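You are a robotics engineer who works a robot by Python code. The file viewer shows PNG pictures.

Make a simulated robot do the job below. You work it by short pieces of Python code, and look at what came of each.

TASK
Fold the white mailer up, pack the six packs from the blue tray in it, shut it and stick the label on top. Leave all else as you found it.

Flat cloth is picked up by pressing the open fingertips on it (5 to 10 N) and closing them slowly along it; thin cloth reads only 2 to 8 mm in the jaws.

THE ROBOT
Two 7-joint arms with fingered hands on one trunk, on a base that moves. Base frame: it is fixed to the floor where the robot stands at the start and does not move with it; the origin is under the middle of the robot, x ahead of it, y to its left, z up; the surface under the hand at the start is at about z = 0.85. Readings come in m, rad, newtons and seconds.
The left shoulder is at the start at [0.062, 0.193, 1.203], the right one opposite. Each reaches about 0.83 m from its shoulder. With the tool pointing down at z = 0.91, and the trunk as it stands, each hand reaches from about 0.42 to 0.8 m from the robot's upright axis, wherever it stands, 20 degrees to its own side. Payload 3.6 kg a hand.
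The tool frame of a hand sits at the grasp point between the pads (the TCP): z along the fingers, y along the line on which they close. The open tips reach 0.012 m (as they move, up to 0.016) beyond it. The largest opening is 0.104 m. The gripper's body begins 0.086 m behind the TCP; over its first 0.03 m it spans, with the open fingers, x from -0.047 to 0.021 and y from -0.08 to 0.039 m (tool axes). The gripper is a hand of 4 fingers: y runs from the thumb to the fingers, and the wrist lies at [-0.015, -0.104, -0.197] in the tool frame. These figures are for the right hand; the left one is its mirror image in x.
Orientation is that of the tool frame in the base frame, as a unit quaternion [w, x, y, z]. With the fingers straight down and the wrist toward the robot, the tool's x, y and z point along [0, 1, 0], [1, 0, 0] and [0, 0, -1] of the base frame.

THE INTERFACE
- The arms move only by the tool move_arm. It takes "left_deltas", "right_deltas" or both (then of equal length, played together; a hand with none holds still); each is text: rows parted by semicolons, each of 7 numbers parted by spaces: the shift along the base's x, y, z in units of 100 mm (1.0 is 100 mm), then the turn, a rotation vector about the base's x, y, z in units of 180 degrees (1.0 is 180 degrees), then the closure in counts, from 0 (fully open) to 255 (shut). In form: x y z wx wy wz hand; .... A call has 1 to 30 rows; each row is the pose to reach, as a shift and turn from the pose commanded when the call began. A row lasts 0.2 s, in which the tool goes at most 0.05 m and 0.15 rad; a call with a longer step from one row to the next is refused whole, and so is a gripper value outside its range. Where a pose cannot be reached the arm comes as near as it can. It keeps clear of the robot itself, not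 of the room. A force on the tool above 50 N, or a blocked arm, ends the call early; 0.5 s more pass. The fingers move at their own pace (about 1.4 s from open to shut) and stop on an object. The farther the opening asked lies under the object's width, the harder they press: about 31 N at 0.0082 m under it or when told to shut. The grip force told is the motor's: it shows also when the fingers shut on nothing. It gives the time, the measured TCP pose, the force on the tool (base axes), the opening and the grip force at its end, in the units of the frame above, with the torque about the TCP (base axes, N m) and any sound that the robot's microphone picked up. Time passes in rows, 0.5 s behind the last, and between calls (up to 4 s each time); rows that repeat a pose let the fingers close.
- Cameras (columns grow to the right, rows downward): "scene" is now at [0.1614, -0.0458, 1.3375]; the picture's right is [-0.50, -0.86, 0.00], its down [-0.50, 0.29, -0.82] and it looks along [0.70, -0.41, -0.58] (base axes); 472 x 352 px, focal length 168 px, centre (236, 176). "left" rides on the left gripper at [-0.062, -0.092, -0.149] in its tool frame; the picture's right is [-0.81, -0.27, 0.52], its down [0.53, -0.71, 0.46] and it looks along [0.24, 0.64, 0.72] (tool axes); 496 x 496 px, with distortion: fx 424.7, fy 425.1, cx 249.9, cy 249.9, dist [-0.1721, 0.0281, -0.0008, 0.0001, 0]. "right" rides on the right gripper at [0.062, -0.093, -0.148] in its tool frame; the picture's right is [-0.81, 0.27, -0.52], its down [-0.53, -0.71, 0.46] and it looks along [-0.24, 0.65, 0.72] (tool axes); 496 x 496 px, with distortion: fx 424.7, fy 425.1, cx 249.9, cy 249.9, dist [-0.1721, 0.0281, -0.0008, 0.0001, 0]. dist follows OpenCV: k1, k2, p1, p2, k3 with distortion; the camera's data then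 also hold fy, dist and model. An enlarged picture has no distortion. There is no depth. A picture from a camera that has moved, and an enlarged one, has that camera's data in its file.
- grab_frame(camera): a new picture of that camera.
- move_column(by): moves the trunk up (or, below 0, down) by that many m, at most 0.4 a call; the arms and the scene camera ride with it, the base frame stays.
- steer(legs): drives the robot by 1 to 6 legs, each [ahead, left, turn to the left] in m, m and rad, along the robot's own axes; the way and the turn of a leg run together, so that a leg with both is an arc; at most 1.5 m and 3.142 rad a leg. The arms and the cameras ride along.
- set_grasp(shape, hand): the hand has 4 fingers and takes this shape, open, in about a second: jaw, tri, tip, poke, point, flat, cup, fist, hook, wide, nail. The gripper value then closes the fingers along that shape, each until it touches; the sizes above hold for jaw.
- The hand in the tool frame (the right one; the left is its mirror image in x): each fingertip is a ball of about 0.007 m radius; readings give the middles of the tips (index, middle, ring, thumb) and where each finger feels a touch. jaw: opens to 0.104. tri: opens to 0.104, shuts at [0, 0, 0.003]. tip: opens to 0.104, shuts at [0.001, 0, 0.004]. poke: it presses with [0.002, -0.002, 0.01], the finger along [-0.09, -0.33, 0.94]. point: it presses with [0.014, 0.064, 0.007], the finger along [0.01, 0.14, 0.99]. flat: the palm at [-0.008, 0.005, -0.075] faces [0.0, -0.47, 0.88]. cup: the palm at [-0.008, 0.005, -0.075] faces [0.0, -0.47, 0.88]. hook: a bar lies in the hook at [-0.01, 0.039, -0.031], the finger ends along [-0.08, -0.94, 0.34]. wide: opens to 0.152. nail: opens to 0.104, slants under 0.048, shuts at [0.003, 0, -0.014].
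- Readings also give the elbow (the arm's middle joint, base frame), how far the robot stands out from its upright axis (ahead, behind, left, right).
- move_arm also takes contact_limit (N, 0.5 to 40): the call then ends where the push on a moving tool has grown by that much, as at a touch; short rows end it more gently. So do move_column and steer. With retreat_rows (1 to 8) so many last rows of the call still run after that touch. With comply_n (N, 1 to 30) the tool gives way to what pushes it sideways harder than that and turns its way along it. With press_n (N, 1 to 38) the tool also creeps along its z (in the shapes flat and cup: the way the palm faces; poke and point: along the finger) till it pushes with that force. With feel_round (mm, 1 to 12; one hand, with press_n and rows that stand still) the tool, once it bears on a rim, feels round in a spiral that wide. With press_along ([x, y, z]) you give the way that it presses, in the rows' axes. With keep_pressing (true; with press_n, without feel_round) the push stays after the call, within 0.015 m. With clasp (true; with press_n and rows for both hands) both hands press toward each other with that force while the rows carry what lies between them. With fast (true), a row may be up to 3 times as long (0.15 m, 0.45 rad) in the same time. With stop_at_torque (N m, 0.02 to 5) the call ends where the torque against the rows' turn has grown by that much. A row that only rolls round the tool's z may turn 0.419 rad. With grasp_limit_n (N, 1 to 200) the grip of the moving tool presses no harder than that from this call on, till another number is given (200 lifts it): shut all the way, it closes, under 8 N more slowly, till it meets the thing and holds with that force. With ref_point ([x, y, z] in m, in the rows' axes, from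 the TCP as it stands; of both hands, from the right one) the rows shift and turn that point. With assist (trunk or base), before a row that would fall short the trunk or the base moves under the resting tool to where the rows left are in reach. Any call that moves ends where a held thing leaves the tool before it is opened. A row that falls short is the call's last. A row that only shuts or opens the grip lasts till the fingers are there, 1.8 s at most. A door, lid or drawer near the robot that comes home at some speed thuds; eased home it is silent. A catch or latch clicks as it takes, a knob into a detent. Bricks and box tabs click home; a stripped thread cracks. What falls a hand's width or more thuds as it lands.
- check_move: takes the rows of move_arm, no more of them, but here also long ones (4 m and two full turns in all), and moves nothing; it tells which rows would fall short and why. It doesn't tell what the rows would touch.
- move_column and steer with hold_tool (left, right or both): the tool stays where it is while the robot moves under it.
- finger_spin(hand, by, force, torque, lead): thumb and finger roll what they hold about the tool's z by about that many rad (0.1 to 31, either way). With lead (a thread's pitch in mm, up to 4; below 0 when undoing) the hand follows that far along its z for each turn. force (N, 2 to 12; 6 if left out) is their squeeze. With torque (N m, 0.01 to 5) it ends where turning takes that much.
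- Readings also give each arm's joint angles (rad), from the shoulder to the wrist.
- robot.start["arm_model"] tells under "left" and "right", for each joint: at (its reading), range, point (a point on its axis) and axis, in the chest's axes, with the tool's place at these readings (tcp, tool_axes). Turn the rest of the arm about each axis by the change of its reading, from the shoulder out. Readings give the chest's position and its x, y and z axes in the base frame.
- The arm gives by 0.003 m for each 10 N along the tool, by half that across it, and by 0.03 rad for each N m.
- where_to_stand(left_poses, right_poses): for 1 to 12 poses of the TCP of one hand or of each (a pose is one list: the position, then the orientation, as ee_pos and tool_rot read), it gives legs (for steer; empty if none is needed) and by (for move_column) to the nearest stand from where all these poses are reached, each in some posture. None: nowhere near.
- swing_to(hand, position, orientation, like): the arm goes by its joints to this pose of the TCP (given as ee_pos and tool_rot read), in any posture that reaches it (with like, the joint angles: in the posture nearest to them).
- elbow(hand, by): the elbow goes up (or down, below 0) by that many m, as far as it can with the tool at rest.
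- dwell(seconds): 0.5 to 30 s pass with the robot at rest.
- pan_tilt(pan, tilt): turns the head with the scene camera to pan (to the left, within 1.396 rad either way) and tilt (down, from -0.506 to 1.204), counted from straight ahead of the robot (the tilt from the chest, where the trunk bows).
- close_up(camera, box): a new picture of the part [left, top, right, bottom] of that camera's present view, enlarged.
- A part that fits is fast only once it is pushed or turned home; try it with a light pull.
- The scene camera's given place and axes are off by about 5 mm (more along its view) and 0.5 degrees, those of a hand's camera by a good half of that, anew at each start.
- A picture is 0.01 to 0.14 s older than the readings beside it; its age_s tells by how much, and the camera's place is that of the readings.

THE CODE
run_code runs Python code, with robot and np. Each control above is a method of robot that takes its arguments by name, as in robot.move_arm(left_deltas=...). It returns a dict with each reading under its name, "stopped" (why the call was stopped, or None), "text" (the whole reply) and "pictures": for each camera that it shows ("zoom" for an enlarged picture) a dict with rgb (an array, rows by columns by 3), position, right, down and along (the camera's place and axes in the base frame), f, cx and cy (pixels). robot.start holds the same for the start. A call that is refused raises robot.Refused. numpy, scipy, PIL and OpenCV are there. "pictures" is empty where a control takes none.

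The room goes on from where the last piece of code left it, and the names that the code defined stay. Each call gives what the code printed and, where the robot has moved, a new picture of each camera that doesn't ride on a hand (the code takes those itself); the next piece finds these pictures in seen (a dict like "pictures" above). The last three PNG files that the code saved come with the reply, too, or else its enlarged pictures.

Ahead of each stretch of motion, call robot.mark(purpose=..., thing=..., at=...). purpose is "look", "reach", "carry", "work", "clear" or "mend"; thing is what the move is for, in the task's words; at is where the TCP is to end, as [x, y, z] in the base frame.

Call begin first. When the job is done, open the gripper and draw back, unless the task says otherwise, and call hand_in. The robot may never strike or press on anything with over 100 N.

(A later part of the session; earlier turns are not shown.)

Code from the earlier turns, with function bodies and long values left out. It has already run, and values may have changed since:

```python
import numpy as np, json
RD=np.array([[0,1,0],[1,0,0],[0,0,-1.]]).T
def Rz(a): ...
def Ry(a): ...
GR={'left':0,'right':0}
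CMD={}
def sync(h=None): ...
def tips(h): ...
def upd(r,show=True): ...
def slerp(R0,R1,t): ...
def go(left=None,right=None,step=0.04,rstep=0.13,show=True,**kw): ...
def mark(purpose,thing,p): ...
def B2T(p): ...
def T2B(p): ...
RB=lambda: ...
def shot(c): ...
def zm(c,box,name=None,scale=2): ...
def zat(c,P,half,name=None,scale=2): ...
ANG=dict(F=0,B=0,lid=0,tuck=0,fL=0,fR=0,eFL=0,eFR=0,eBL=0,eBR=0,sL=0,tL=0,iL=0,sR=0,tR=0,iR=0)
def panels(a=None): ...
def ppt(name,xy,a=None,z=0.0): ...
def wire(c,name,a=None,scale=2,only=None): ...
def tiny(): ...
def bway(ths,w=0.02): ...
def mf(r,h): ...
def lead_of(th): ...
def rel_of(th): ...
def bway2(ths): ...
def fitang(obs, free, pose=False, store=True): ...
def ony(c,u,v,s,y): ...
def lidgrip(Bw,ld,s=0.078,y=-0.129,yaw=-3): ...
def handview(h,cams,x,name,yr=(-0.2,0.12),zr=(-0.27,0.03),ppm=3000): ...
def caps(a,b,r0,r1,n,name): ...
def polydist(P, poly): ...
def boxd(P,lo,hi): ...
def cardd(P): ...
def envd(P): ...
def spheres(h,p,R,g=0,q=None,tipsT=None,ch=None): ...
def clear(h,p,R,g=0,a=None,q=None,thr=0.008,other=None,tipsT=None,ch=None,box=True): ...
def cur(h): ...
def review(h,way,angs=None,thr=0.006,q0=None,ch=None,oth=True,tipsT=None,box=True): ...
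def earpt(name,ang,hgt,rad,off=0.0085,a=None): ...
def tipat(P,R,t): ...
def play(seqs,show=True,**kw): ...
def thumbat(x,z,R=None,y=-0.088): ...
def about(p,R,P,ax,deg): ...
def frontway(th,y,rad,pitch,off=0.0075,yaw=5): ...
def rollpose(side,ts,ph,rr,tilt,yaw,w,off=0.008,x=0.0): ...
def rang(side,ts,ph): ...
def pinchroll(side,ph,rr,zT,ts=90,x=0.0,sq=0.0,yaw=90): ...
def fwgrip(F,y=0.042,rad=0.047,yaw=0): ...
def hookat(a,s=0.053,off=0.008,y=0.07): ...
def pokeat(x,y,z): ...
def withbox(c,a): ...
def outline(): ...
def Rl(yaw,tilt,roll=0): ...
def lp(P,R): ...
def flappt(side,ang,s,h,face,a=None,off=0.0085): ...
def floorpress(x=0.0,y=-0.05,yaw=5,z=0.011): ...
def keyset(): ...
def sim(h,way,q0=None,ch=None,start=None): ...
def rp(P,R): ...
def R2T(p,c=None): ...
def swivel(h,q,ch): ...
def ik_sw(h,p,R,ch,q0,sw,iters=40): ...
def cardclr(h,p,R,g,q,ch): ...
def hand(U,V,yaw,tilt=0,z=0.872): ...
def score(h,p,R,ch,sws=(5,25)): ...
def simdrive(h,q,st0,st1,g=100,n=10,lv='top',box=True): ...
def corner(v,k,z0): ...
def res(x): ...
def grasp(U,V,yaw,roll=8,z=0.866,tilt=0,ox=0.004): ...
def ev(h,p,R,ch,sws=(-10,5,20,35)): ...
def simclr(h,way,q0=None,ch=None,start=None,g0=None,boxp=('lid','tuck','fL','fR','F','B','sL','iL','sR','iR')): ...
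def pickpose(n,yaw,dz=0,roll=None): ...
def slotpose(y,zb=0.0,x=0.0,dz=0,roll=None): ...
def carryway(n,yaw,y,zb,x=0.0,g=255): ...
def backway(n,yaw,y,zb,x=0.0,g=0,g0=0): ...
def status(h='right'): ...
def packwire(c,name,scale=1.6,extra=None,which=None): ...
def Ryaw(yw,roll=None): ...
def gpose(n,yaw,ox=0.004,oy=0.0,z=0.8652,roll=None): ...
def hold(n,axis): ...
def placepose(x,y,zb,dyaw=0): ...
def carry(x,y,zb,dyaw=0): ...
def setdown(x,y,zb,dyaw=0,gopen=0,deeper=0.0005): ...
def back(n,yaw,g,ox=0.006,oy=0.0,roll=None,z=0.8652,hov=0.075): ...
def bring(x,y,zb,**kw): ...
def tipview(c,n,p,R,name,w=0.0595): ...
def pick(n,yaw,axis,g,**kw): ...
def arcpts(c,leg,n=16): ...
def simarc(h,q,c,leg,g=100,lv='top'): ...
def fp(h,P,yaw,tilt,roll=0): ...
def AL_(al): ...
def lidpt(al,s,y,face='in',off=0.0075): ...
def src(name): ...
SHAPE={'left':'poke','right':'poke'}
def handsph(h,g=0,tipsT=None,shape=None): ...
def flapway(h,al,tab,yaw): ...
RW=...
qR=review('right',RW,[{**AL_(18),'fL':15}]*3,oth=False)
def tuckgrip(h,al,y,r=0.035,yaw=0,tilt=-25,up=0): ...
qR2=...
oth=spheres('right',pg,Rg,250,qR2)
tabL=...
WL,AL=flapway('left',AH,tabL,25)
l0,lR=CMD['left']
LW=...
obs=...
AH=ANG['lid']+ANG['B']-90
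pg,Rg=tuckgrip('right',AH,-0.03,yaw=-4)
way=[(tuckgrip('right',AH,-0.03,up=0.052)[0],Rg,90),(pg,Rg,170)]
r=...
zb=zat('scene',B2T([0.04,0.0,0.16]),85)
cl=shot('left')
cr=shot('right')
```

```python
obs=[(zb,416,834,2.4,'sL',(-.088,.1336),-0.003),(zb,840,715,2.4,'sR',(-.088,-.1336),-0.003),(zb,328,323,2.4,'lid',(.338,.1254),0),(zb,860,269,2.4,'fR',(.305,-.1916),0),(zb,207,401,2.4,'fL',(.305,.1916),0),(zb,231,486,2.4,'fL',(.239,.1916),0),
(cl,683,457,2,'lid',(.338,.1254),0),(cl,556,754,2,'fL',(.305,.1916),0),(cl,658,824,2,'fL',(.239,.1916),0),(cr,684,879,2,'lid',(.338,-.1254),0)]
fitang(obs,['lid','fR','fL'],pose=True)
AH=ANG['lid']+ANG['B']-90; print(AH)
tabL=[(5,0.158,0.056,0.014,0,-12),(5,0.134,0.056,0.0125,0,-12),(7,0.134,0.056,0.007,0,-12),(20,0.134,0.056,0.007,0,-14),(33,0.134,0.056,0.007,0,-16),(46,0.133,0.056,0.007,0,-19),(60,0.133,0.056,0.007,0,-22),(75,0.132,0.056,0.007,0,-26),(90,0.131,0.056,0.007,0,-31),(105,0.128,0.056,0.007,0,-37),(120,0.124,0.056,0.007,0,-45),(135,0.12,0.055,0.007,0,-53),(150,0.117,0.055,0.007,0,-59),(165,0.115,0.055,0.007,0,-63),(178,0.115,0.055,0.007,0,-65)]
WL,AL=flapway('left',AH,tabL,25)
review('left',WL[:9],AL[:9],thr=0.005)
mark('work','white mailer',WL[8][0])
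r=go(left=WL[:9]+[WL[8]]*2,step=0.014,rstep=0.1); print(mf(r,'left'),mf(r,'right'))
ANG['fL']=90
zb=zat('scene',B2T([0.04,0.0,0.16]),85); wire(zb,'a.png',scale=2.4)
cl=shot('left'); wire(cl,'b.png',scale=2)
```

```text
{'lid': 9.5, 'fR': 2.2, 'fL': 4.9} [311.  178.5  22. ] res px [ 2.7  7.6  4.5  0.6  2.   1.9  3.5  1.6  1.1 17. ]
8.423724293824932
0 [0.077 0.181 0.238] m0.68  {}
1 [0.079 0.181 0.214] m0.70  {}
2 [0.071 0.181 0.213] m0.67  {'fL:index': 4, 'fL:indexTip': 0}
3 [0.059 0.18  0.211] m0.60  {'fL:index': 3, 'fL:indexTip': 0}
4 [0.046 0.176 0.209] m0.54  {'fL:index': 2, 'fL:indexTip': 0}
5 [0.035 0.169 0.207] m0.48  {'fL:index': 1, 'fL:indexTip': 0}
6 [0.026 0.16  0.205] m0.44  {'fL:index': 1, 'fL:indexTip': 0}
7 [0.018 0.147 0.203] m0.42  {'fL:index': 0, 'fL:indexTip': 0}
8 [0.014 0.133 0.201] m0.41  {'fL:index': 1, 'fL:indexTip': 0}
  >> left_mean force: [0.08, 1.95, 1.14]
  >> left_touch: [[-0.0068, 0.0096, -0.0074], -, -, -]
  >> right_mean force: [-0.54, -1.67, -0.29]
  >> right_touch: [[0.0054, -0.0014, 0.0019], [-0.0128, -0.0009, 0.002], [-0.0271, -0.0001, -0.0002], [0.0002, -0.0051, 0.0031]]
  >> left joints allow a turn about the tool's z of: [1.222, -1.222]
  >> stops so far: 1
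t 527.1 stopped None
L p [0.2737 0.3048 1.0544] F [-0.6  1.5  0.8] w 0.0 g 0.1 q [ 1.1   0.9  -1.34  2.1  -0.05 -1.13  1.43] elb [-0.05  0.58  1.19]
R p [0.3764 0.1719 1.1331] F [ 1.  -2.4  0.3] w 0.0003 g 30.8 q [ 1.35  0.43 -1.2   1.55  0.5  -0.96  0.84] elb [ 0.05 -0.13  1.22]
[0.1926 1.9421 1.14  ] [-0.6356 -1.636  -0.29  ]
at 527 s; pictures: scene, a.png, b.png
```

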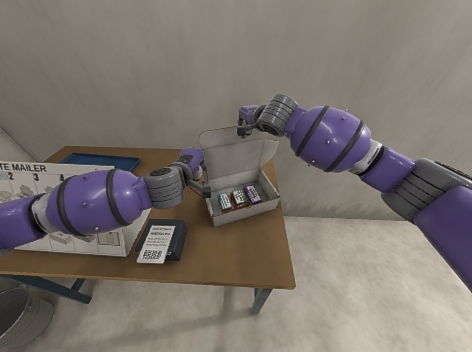

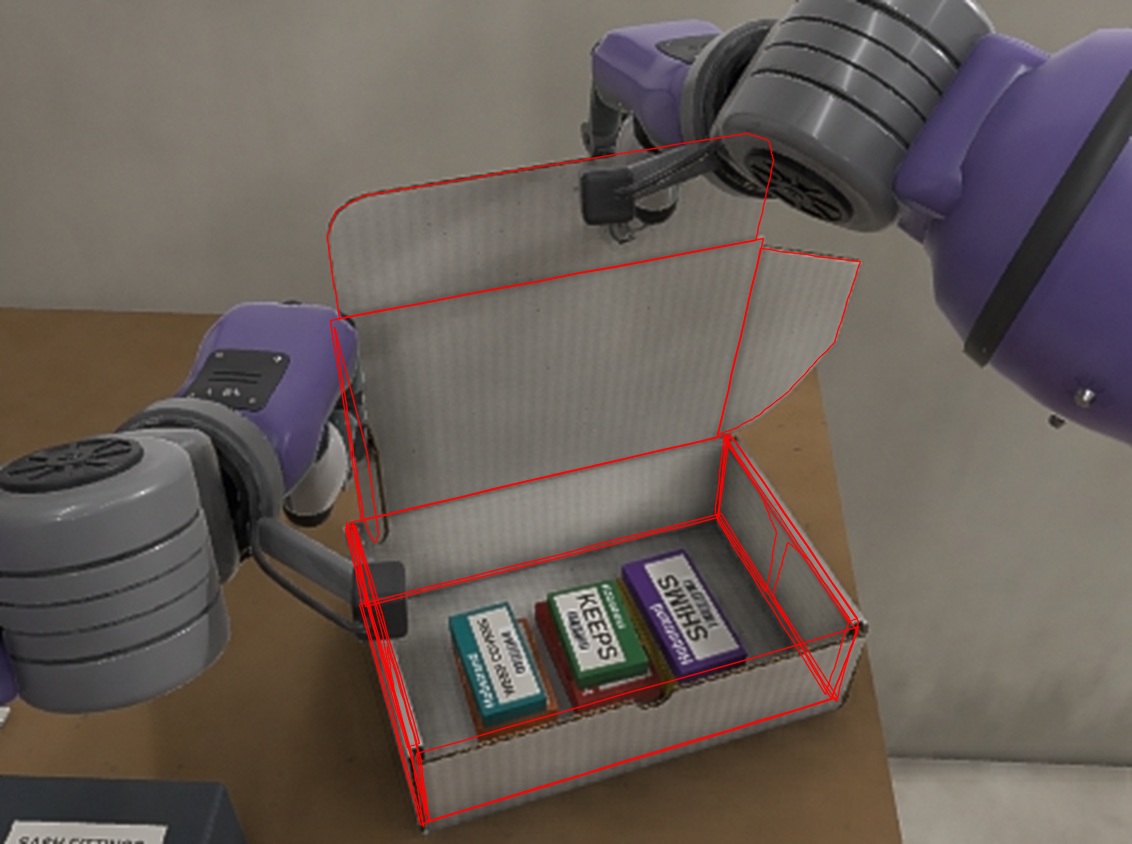

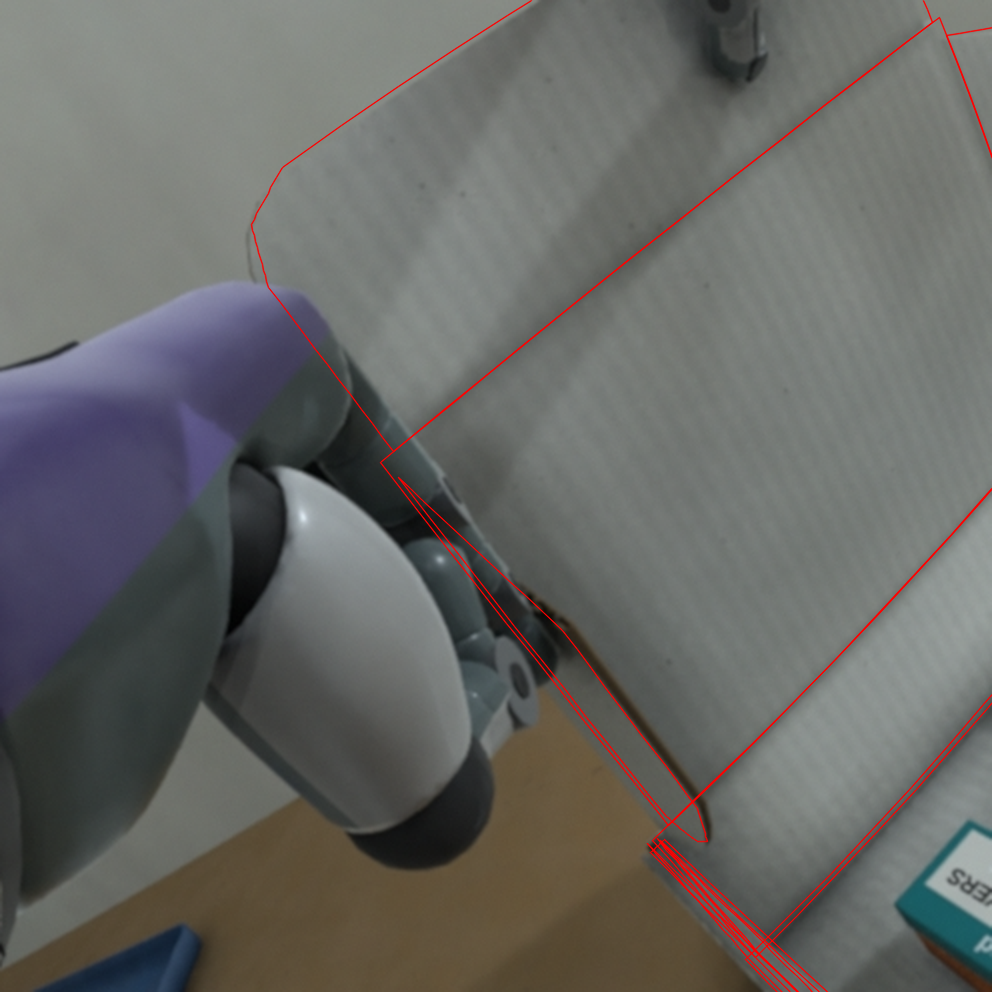

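```python
review('left',WL[9:],AL[9:],thr=0.005)
mark('work','white mailer',WL[-1][0])
r=go(left=WL[9:]+[WL[-1]]*2,step=0.014,rstep=0.1); print(mf(r,'left'),mf(r,'right'))
ANG['fL']=178
zb=zat('scene',B2T([0.04,0.0,0.16]),85); wire(zb,'a.png',scale=2.4)
cl=shot('left'); wire(cl,'b.png',scale=2); cr=shot('right'); wire(cr,'c.png',scale=2)
```

```text
0 [0.014 0.118 0.198] m0.44  {'fL:index': 1, 'fL:indexTip': 0}
1 [0.017 0.104 0.195] m0.50  {'fL:index': 3, 'fL:indexTip': 0}
2 [0.025 0.092 0.192] m0.61  {'fL:indexTip': 0}
3 [0.035 0.082 0.19 ] m0.71  {'fL:indexTip': 0}
4 [0.048 0.074 0.19 ] m0.81  {'fL:indexTip': 0}
5 [0.06  0.071 0.191] m0.88  {'lid:indexTip': 2, 'fL:indexTip': 0}
  >> left_mean force: [-0.77, 0.66, -0.29]
  >> left_touch: [[-0.0047, 0.0021, 0.0094], -, -, -]
  >> right_mean force: [1.08, -1.58, 0.08]
  >> right_touch: [[0.0075, 0.0002, 0.0017], [-0.0124, -0.0018, 0.002], [-0.0264, -0.0023, -0.0025], [0.0009, -0.004, 0.0026]]
  >> left joints allow a turn about the tool's z of: [2.094, -2.443]
  >> stops so far: 1
t 529.9 stopped None
L p [0.3389 0.2647 1.0457] F [-0.9  1.   1. ] w 0.0 g 0.1 q [ 0.92  0.63 -1.4   1.64 -1.05 -1.08  1.98] elb [-0.04  0.52  1.12]
R p [0.3774 0.1728 1.1328] F [ 1.6 -0.4  0.4] w 0.0003 g 30.6 q [ 1.36  0.43 -1.2   1.56  0.5  -0.96  0.85] elb [ 0.04 -0.13  1.22]
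[-0.7306  0.7034 -0.29  ] [ 0.9869 -1.6398  0.08  ]
at 530 s; pictures: scene, a.png, b.png, c.png
```

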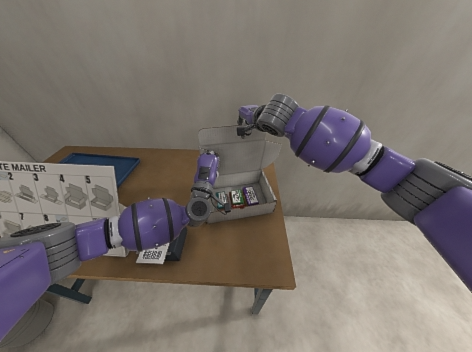

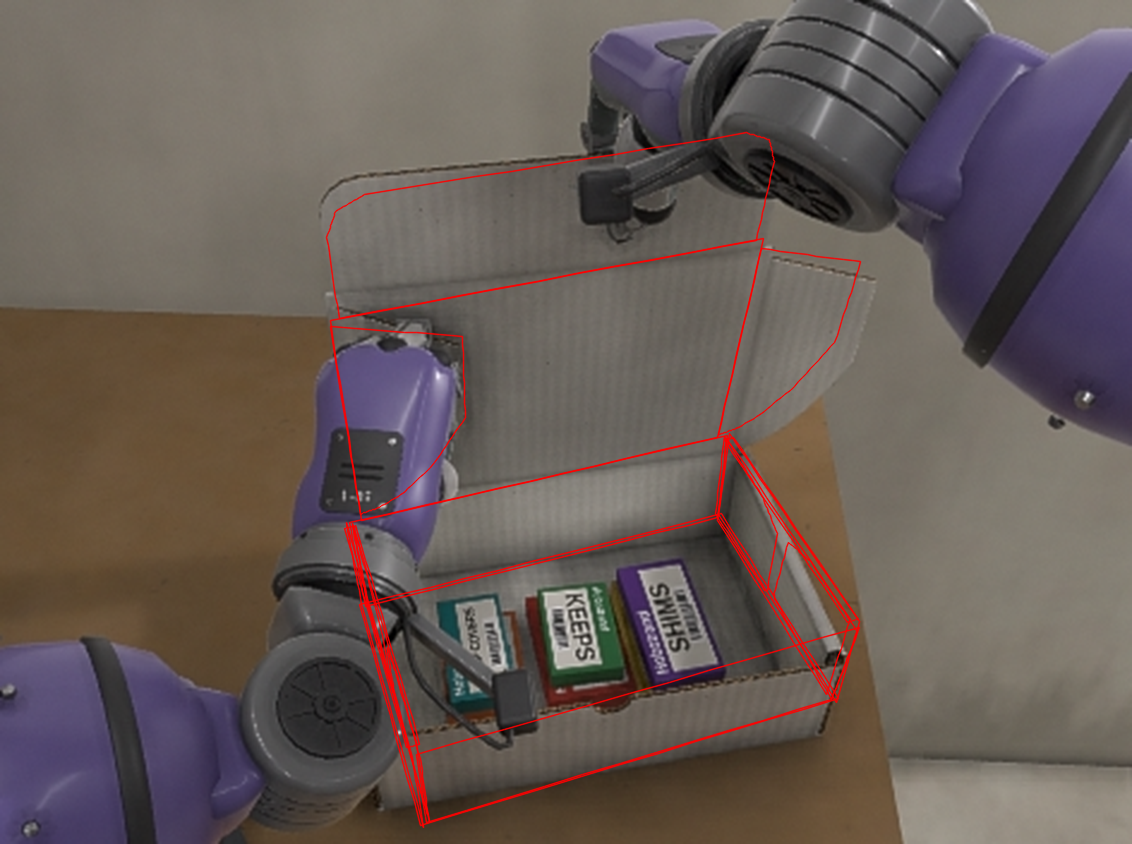

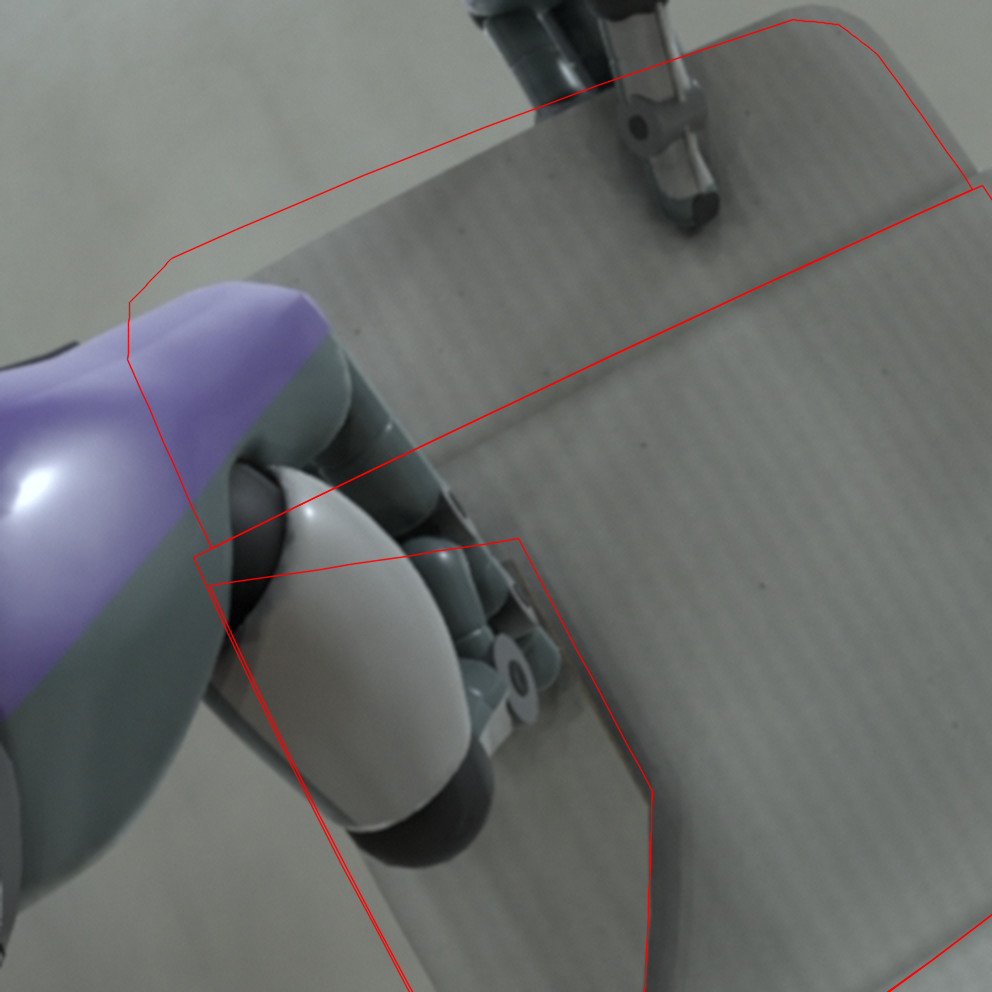

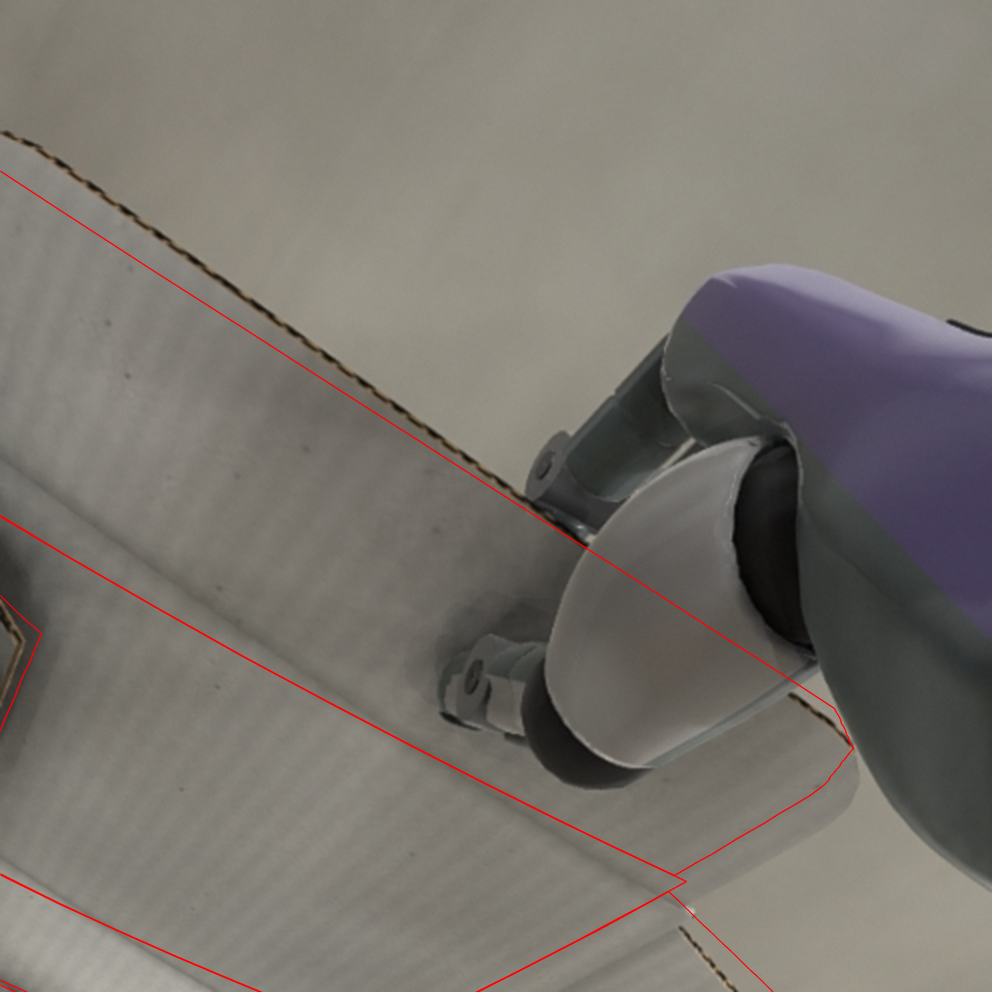

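```python
obs=[(zb,382,809,2.4,'sL',(-.088,.1336),-0.003),(zb,820,737,2.4,'sR',(-.088,-.1336),-0.003),(zb,326,294,2.4,'lid',(.338,.1254),0),(zb,875,281,2.4,'fR',(.305,-.1916),0),(zb,769,249,2.4,'lid',(.338,-.1254),0),(zb,338,309,2.4,'fL',(.328,.1224),-0.003),
(cl,512,562,2,'fL',(.305,.1916),-0.003),(cl,652,795,2,'fL',(.239,.1916),-0.003),(cr,692,911,2,'lid',(.338,-.1254),0),(cr,17,640,2,'fL',(.305,.1916),-0.003)]
ANG['fL']=165; withbox((0.31,0.19),14); fitang(obs,['lid','fR','fL'],pose=True)
AH=ANG['lid']+ANG['B']-90; print(AH,T2B(tips('left')[0]),T2B(tips('right')[3]))
M=panels()['fL'][0]; print('tip in flap frame',(T2B(tips('left')[0])-M[:3,3])@M[:3,:3]-[.1652,.1224,0])
wire(zb,'a.png',scale=2.4); wire(cl,'b.png',scale=2); wire(cr,'c.png',scale=2)
```

```text
{'lid': 8.7, 'fR': 3.2, 'fL': 168.1} [310.2 187.8  14.9] res px [ 3.3  9.9  9.3  0.4  6.6 13.4 14.5  8.7 13.2  2.7]
7.662844965542362 [0.0479 0.0637 0.1896] [ 0.0541 -0.0307  0.2742]
tip in flap frame [ 0.117   0.0625 -0.0137]
at 530 s; pictures: a.png, b.png, c.png
```

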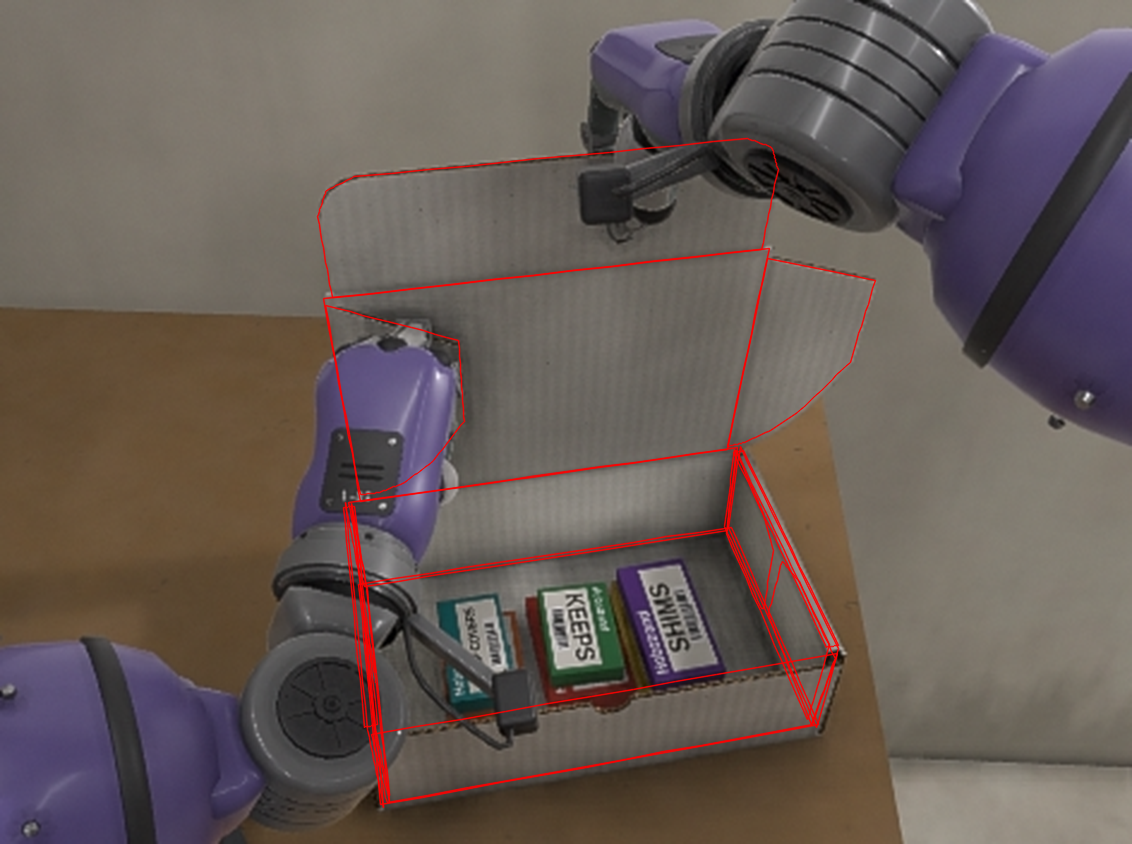

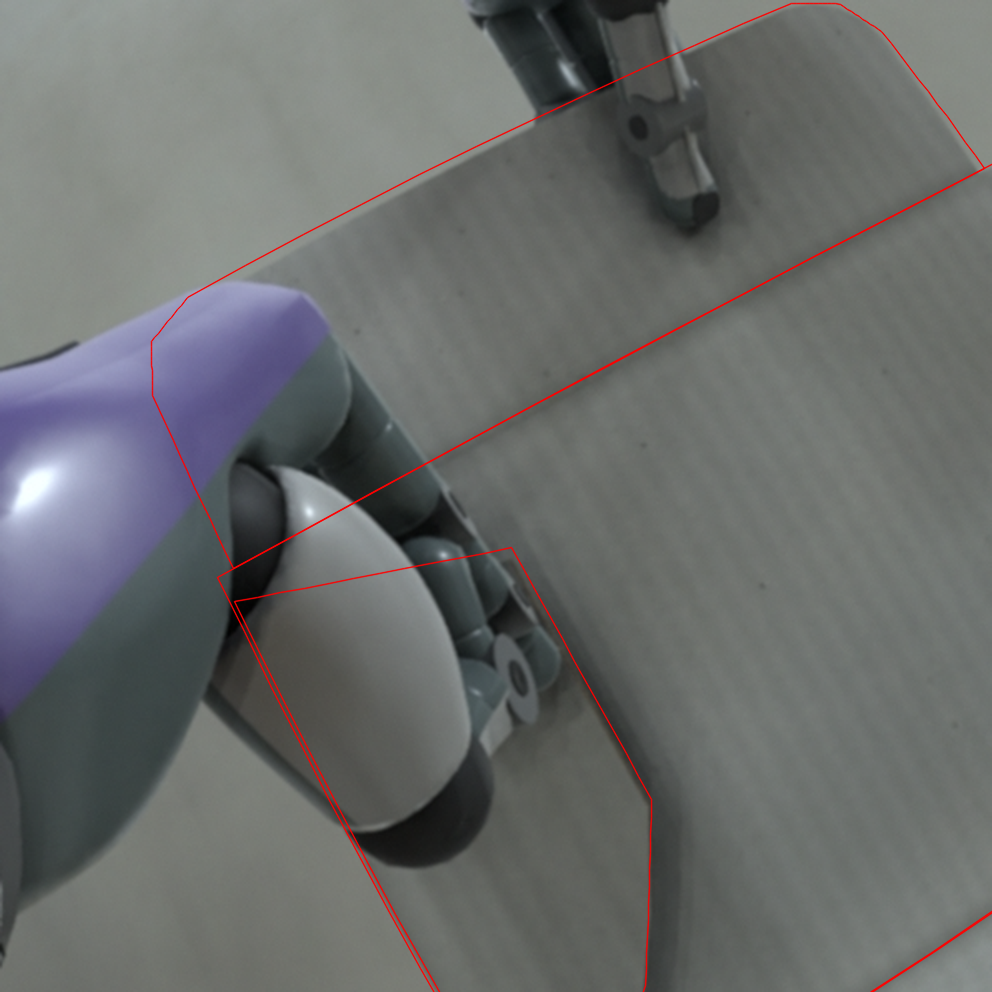

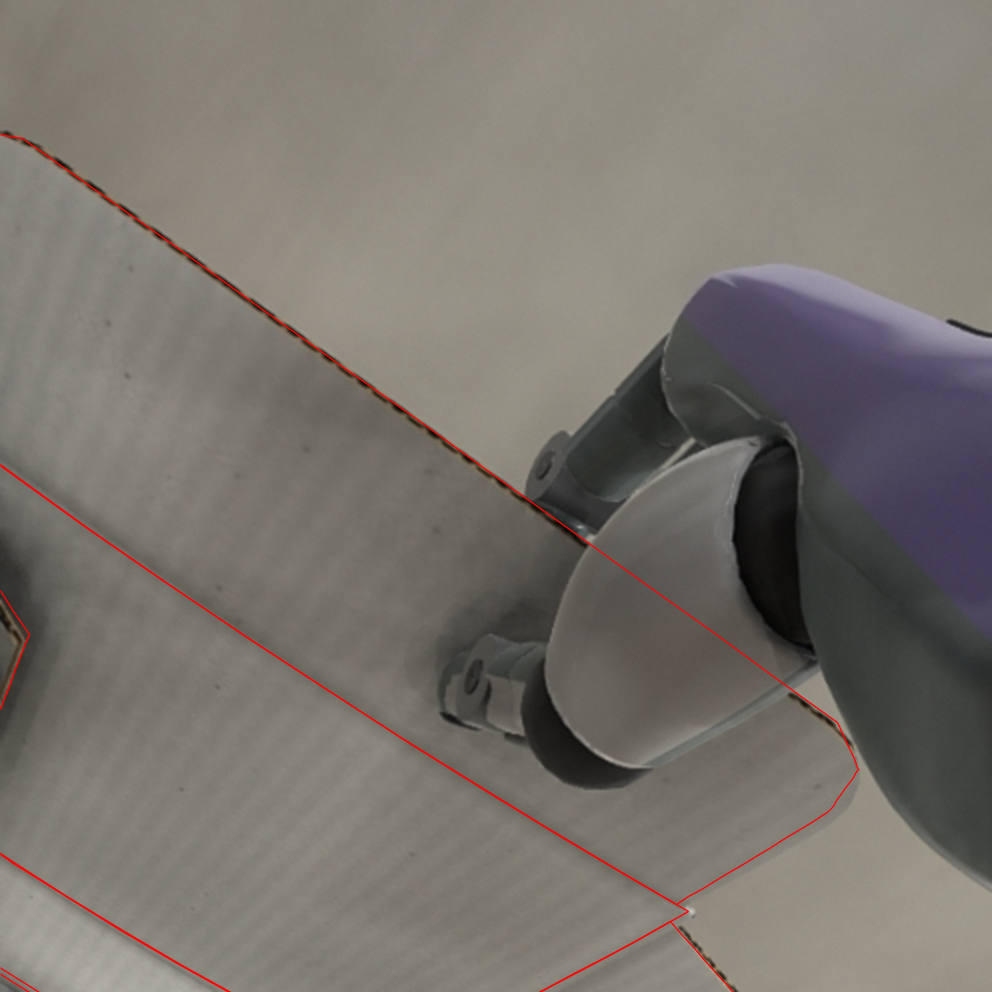

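```python
tabB=[(150,0.118,0.06,0.007,0,-60),(132,0.122,0.058,0.007,0,-53),(114,0.127,0.057,0.007,0,-45),(97,0.131,0.056,0.008,0,-38),(82,0.135,0.056,0.009,0,-33)]
WB,AB=flapway('left',AH,tabB,18)
review('left',WB,AB,thr=0.004)
mark('clear','white mailer',WB[-1][0])
r=go(left=WB,step=0.02,rstep=0.13); print(mf(r,'left'),mf(r,'right'))
ANG['fL']=95
zb=zat('scene',B2T([0.04,0.0,0.16]),85); wire(zb,'a.png',scale=2.4)
cl=shot('left'); wire(cl,'b.png',scale=2); cr=shot('right'); wire(cr,'c.png',scale=2)
```

```text
0 [0.034 0.077 0.191] m0.75  {'fL:indexTip': 0}
1 [0.022 0.092 0.194] m0.62  {'fL:indexTip': 0}
2 [0.015 0.109 0.198] m0.52  {'fL:index': 3, 'fL:indexTip': 0}
3 [0.014 0.127 0.202] m0.47  {'fL:index': 2, 'fL:indexTip': 1}
4 [0.016 0.143 0.207] m0.45  {'fL:index': 3, 'fL:indexTip': 2}
  >> right_touch: [[0.006, 0.0001, 0.0025], [-0.0081, -0.0022, 0.0024], [-0.0265, -0.0031, -0.003], [0.0008, -0.0042, 0.0034]]
  >> left joints allow a turn about the tool's z of: [1.222, -2.269]
  >> stops so far: 1
t 532.1 stopped None
L p [0.2914 0.3284 1.0593] F [ 1.3  0.8 -0.1] w 0.0 g 0.0 q [ 1.11  0.95 -1.35  2.06 -0.07 -1.04  1.45] elb [-0.06  0.6   1.2 ]
R p [0.3774 0.1728 1.1327] F [-0.3  0.1 -1. ] w 0.0003 g 31.0 q [ 1.36  0.43 -1.2   1.56  0.5  -0.96  0.85] elb [ 0.04 -0.13  1.22]
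[ 1.4766  0.3996 -0.1   ] [-0.3127  0.1795 -1.    ]
at 532 s; pictures: scene, a.png, b.png, c.png
```

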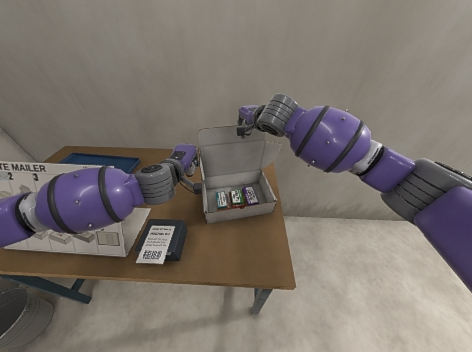

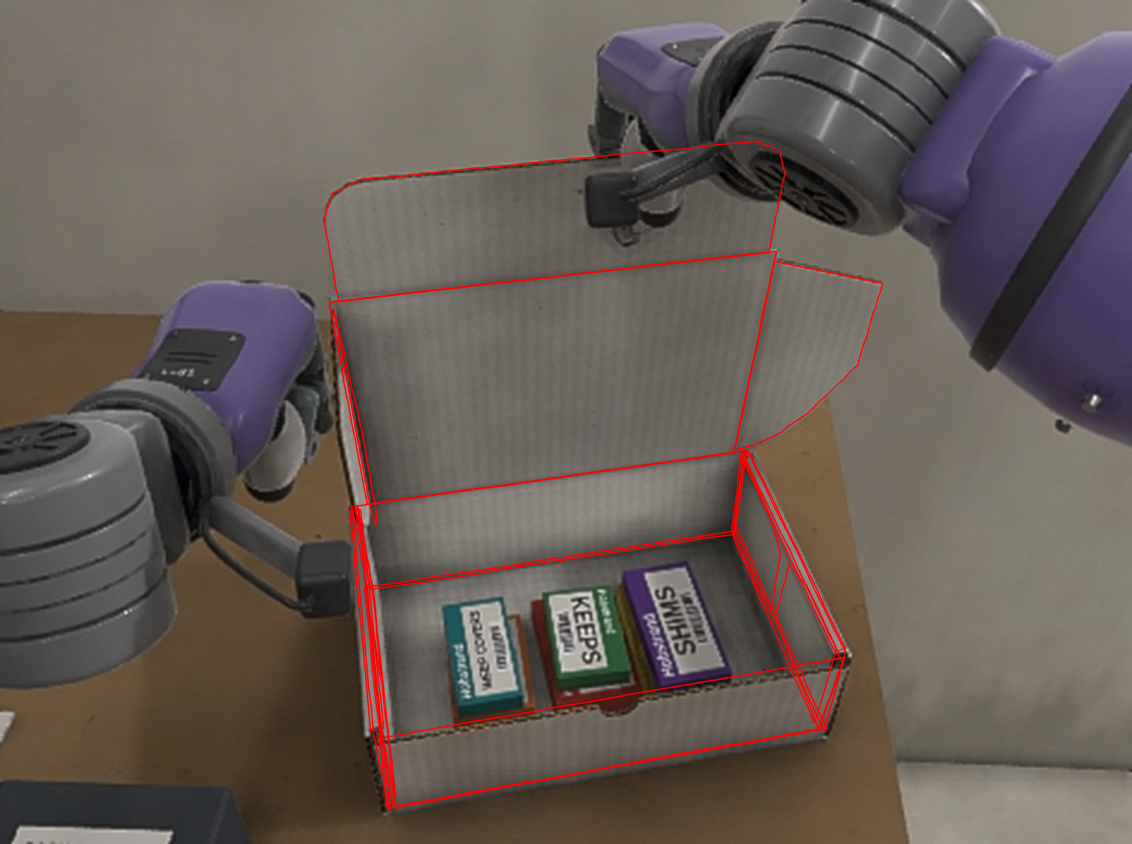

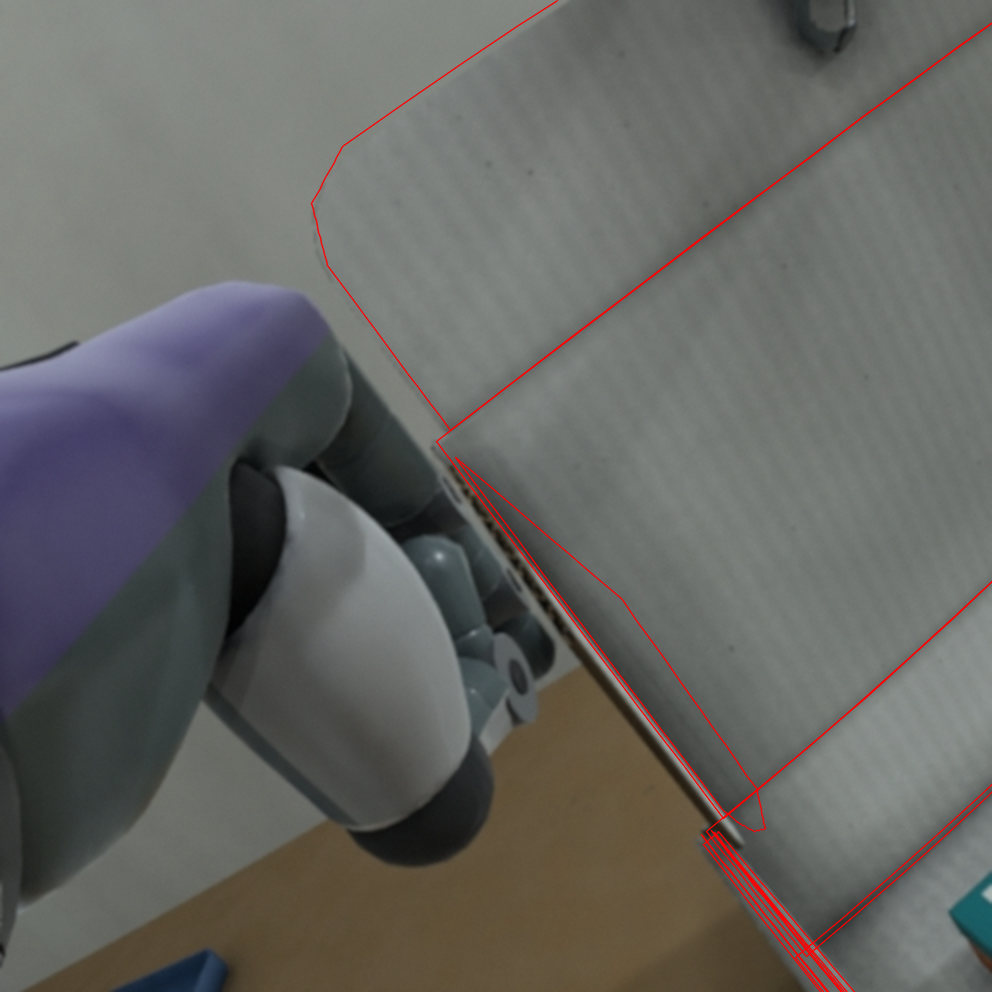

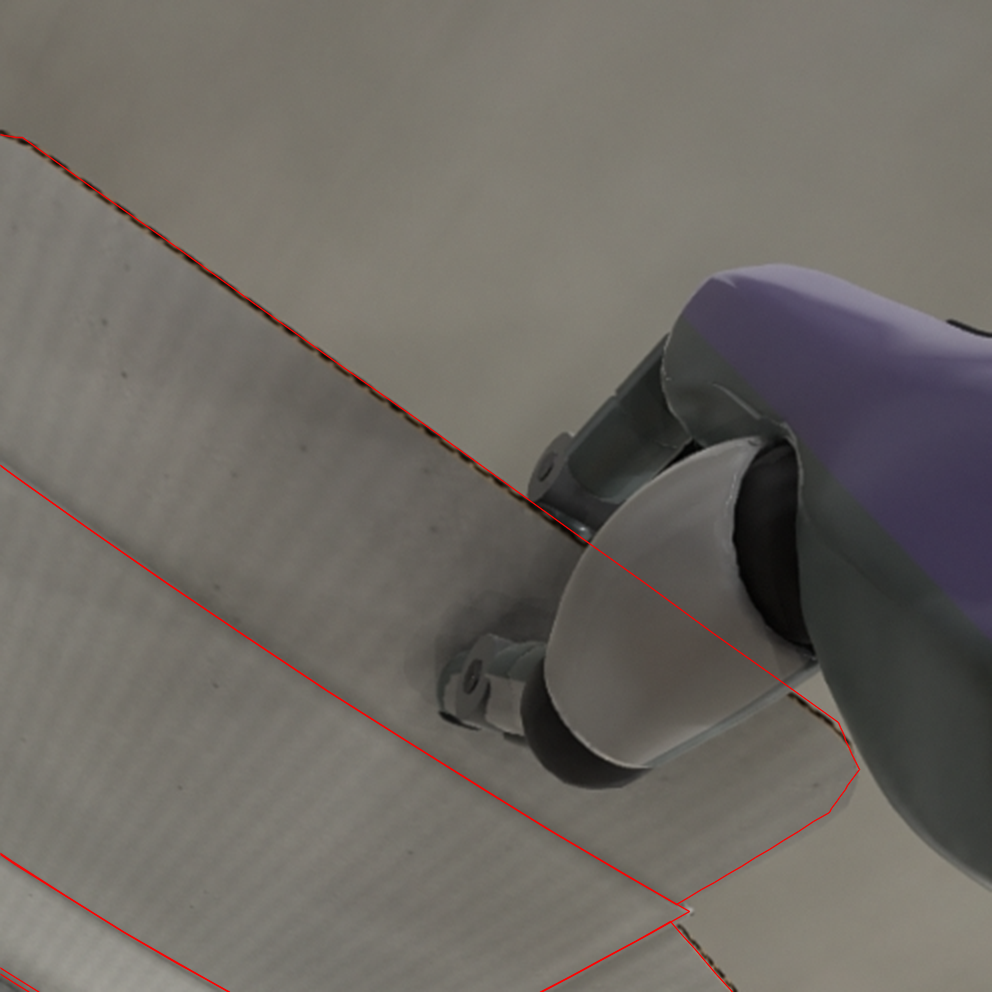

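```python
zl=zm('left',[270,300,430,460],'a.png',2)
z2=zat('scene',B2T([0.04,0.125,0.12]),32,'b.png',2.4)
obs=[(cl,581,661,2,'fL',(.305,.1916),-0.003),(cl,700,797,2,'fL',(.239,.1916),-0.003)]
fitang(obs,['fL'])
wire(zl,'c.png',scale=2)
```

```text
{'fL': 86.7}  res px [20.1 28.2]
at 532 s; pictures: a.png, b.png, c.png
```

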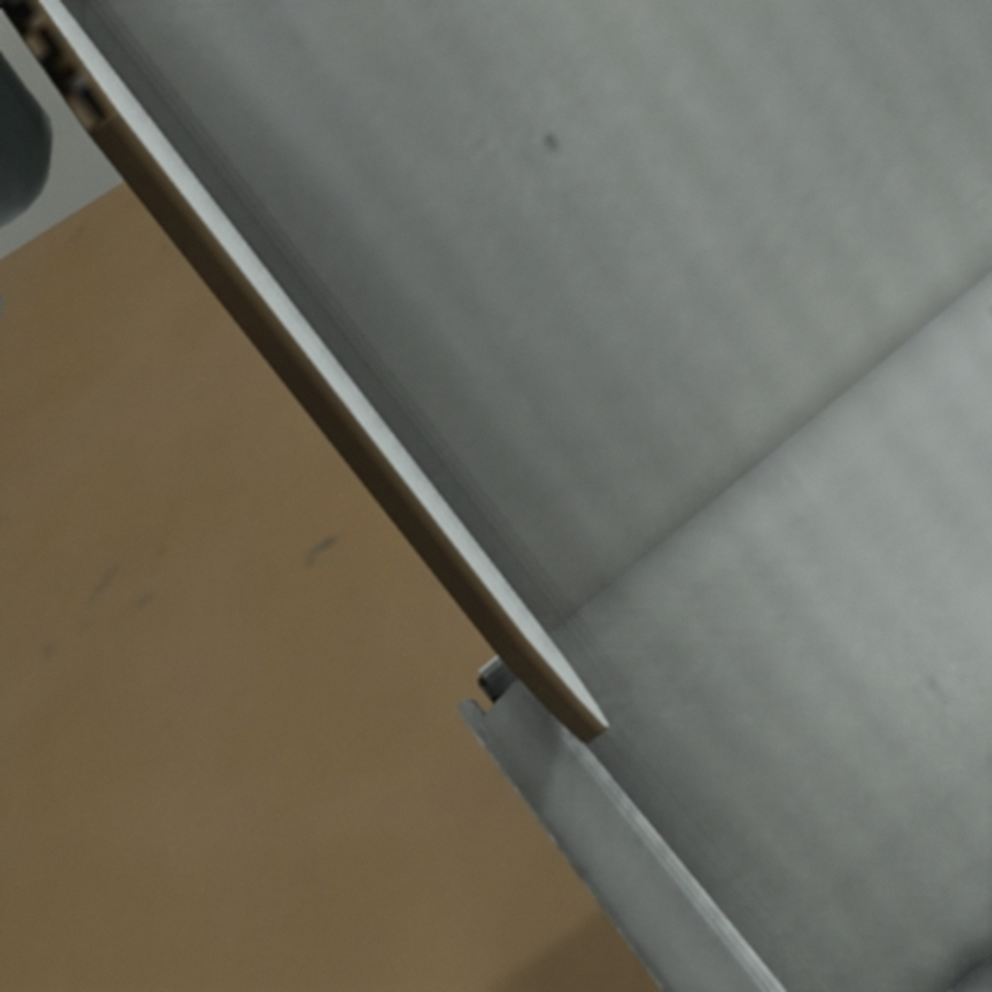

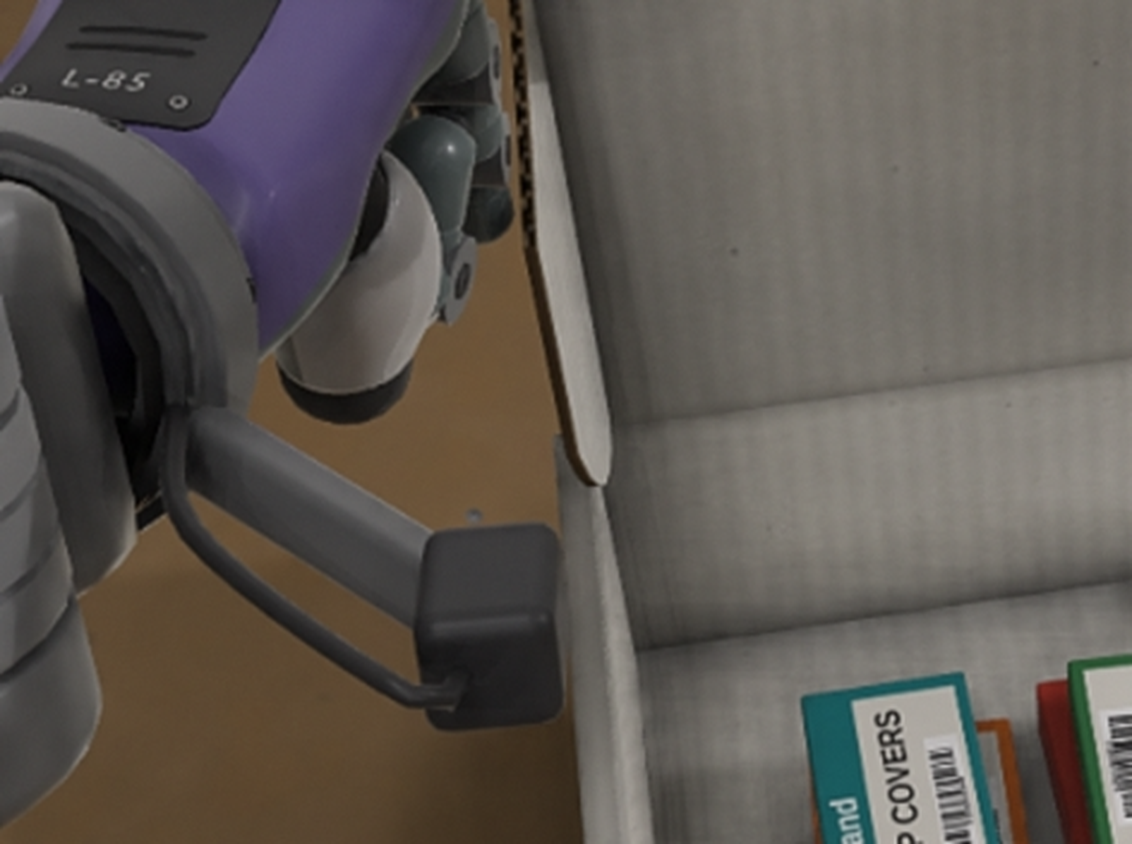

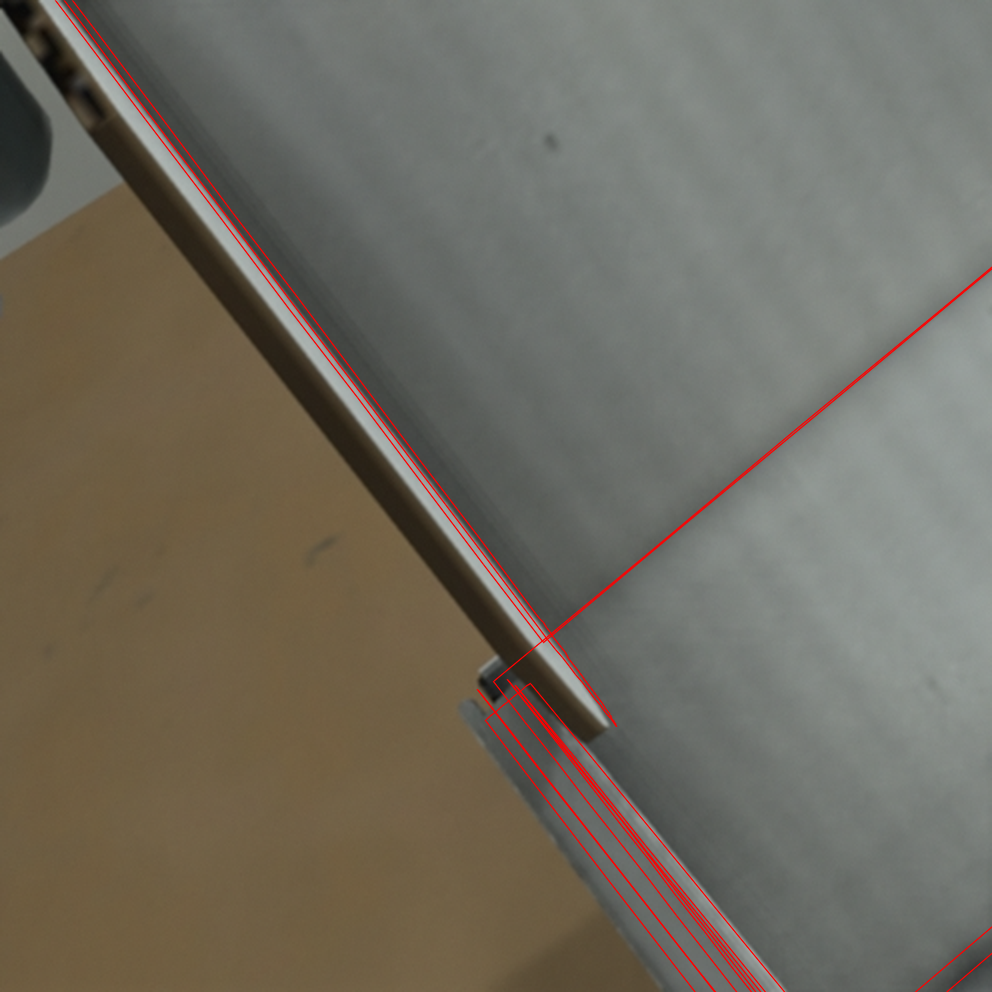

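```python
tabC=[(100,0.129,0.055,0.007,0,-39),(120,0.124,0.054,0.007,0,-48),(140,0.12,0.053,0.007,0,-56),(160,0.118,0.052,0.007,0,-62),(180,0.118,0.052,0.007,0,-65),(180,0.118,0.052,-0.004,0,-65)]
WC,AC=flapway('left',AH,tabC,18)
review('left',WC,AC,thr=0.004)
mark('work','white mailer',WC[-1][0])
r=go(left=WC+[WC[-1]]*2,step=0.02,rstep=0.13); print(mf(r,'left'),mf(r,'right'))
ANG['fL']=178
zb=zat('scene',B2T([0.04,0.0,0.16]),85); wire(zb,'a.png',scale=2.4)
cl=shot('left'); wire(cl,'b.png',scale=2); cr=shot('right'); wire(cr,'c.png',scale=2)
```

```text
0 [0.015 0.123 0.2  ] m0.49  {'fL:index': 1, 'fL:indexTip': 0}
1 [0.02  0.105 0.196] m0.57  {'fL:index': 3, 'fL:indexTip': 0}
2 [0.031 0.09  0.193] m0.69  {'fL:indexTip': 0}
3 [0.045 0.079 0.193] m0.82  {'fL:indexTip': 0}
4 [0.062 0.073 0.195] m0.92  {'lid:indexTip': 0, 'fL:indexTip': 0}
5 [0.073 0.073 0.196] m0.96  {'lid:index': -4, 'lid:indexTip': -6, 'lid:ringP': 3, 'lid:ring': 3, 'fL:index': -4, 'fL:indexTip': -6, 'fL:ringP': 3, 'fL:ring': 3}
  >> left_mean force: [-1.07, 0.62, -0.7]
  >> left_touch: [[-0.0065, -0.0029, 0.009], -, -, -]
  >> right_mean force: [1.36, -0.57, 0.08]
  >> right_touch: [[0.0064, 0.0007, 0.0016], [-0.0124, -0.0035, 0.0011], [-0.0268, -0.0058, -0.0026], [0.0, -0.0039, 0.0029]]
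  >> left joints allow a turn about the tool's z of: [2.269, -2.269]
  >> stops so far: 1
t 534.8 stopped None
L p [0.362  0.2753 1.0513] F [ 0.2  0.5 -0.6] w 0.0 g 0.1 q [ 0.93  0.61 -1.36  1.57 -1.05 -1.01  2.01] elb [-0.04  0.51  1.12]
R p [0.3778 0.1728 1.1327] F [ 0.6 -1.1  0.5] w 0.0003 g 31.3 q [ 1.35  0.43 -1.2   1.56  0.49 -0.96  0.85] elb [ 0.05 -0.13  1.22]
[-1.109   0.5471 -0.7   ] [ 1.3951 -0.4778  0.08  ]
at 535 s; pictures: scene, a.png, b.png, c.png
```

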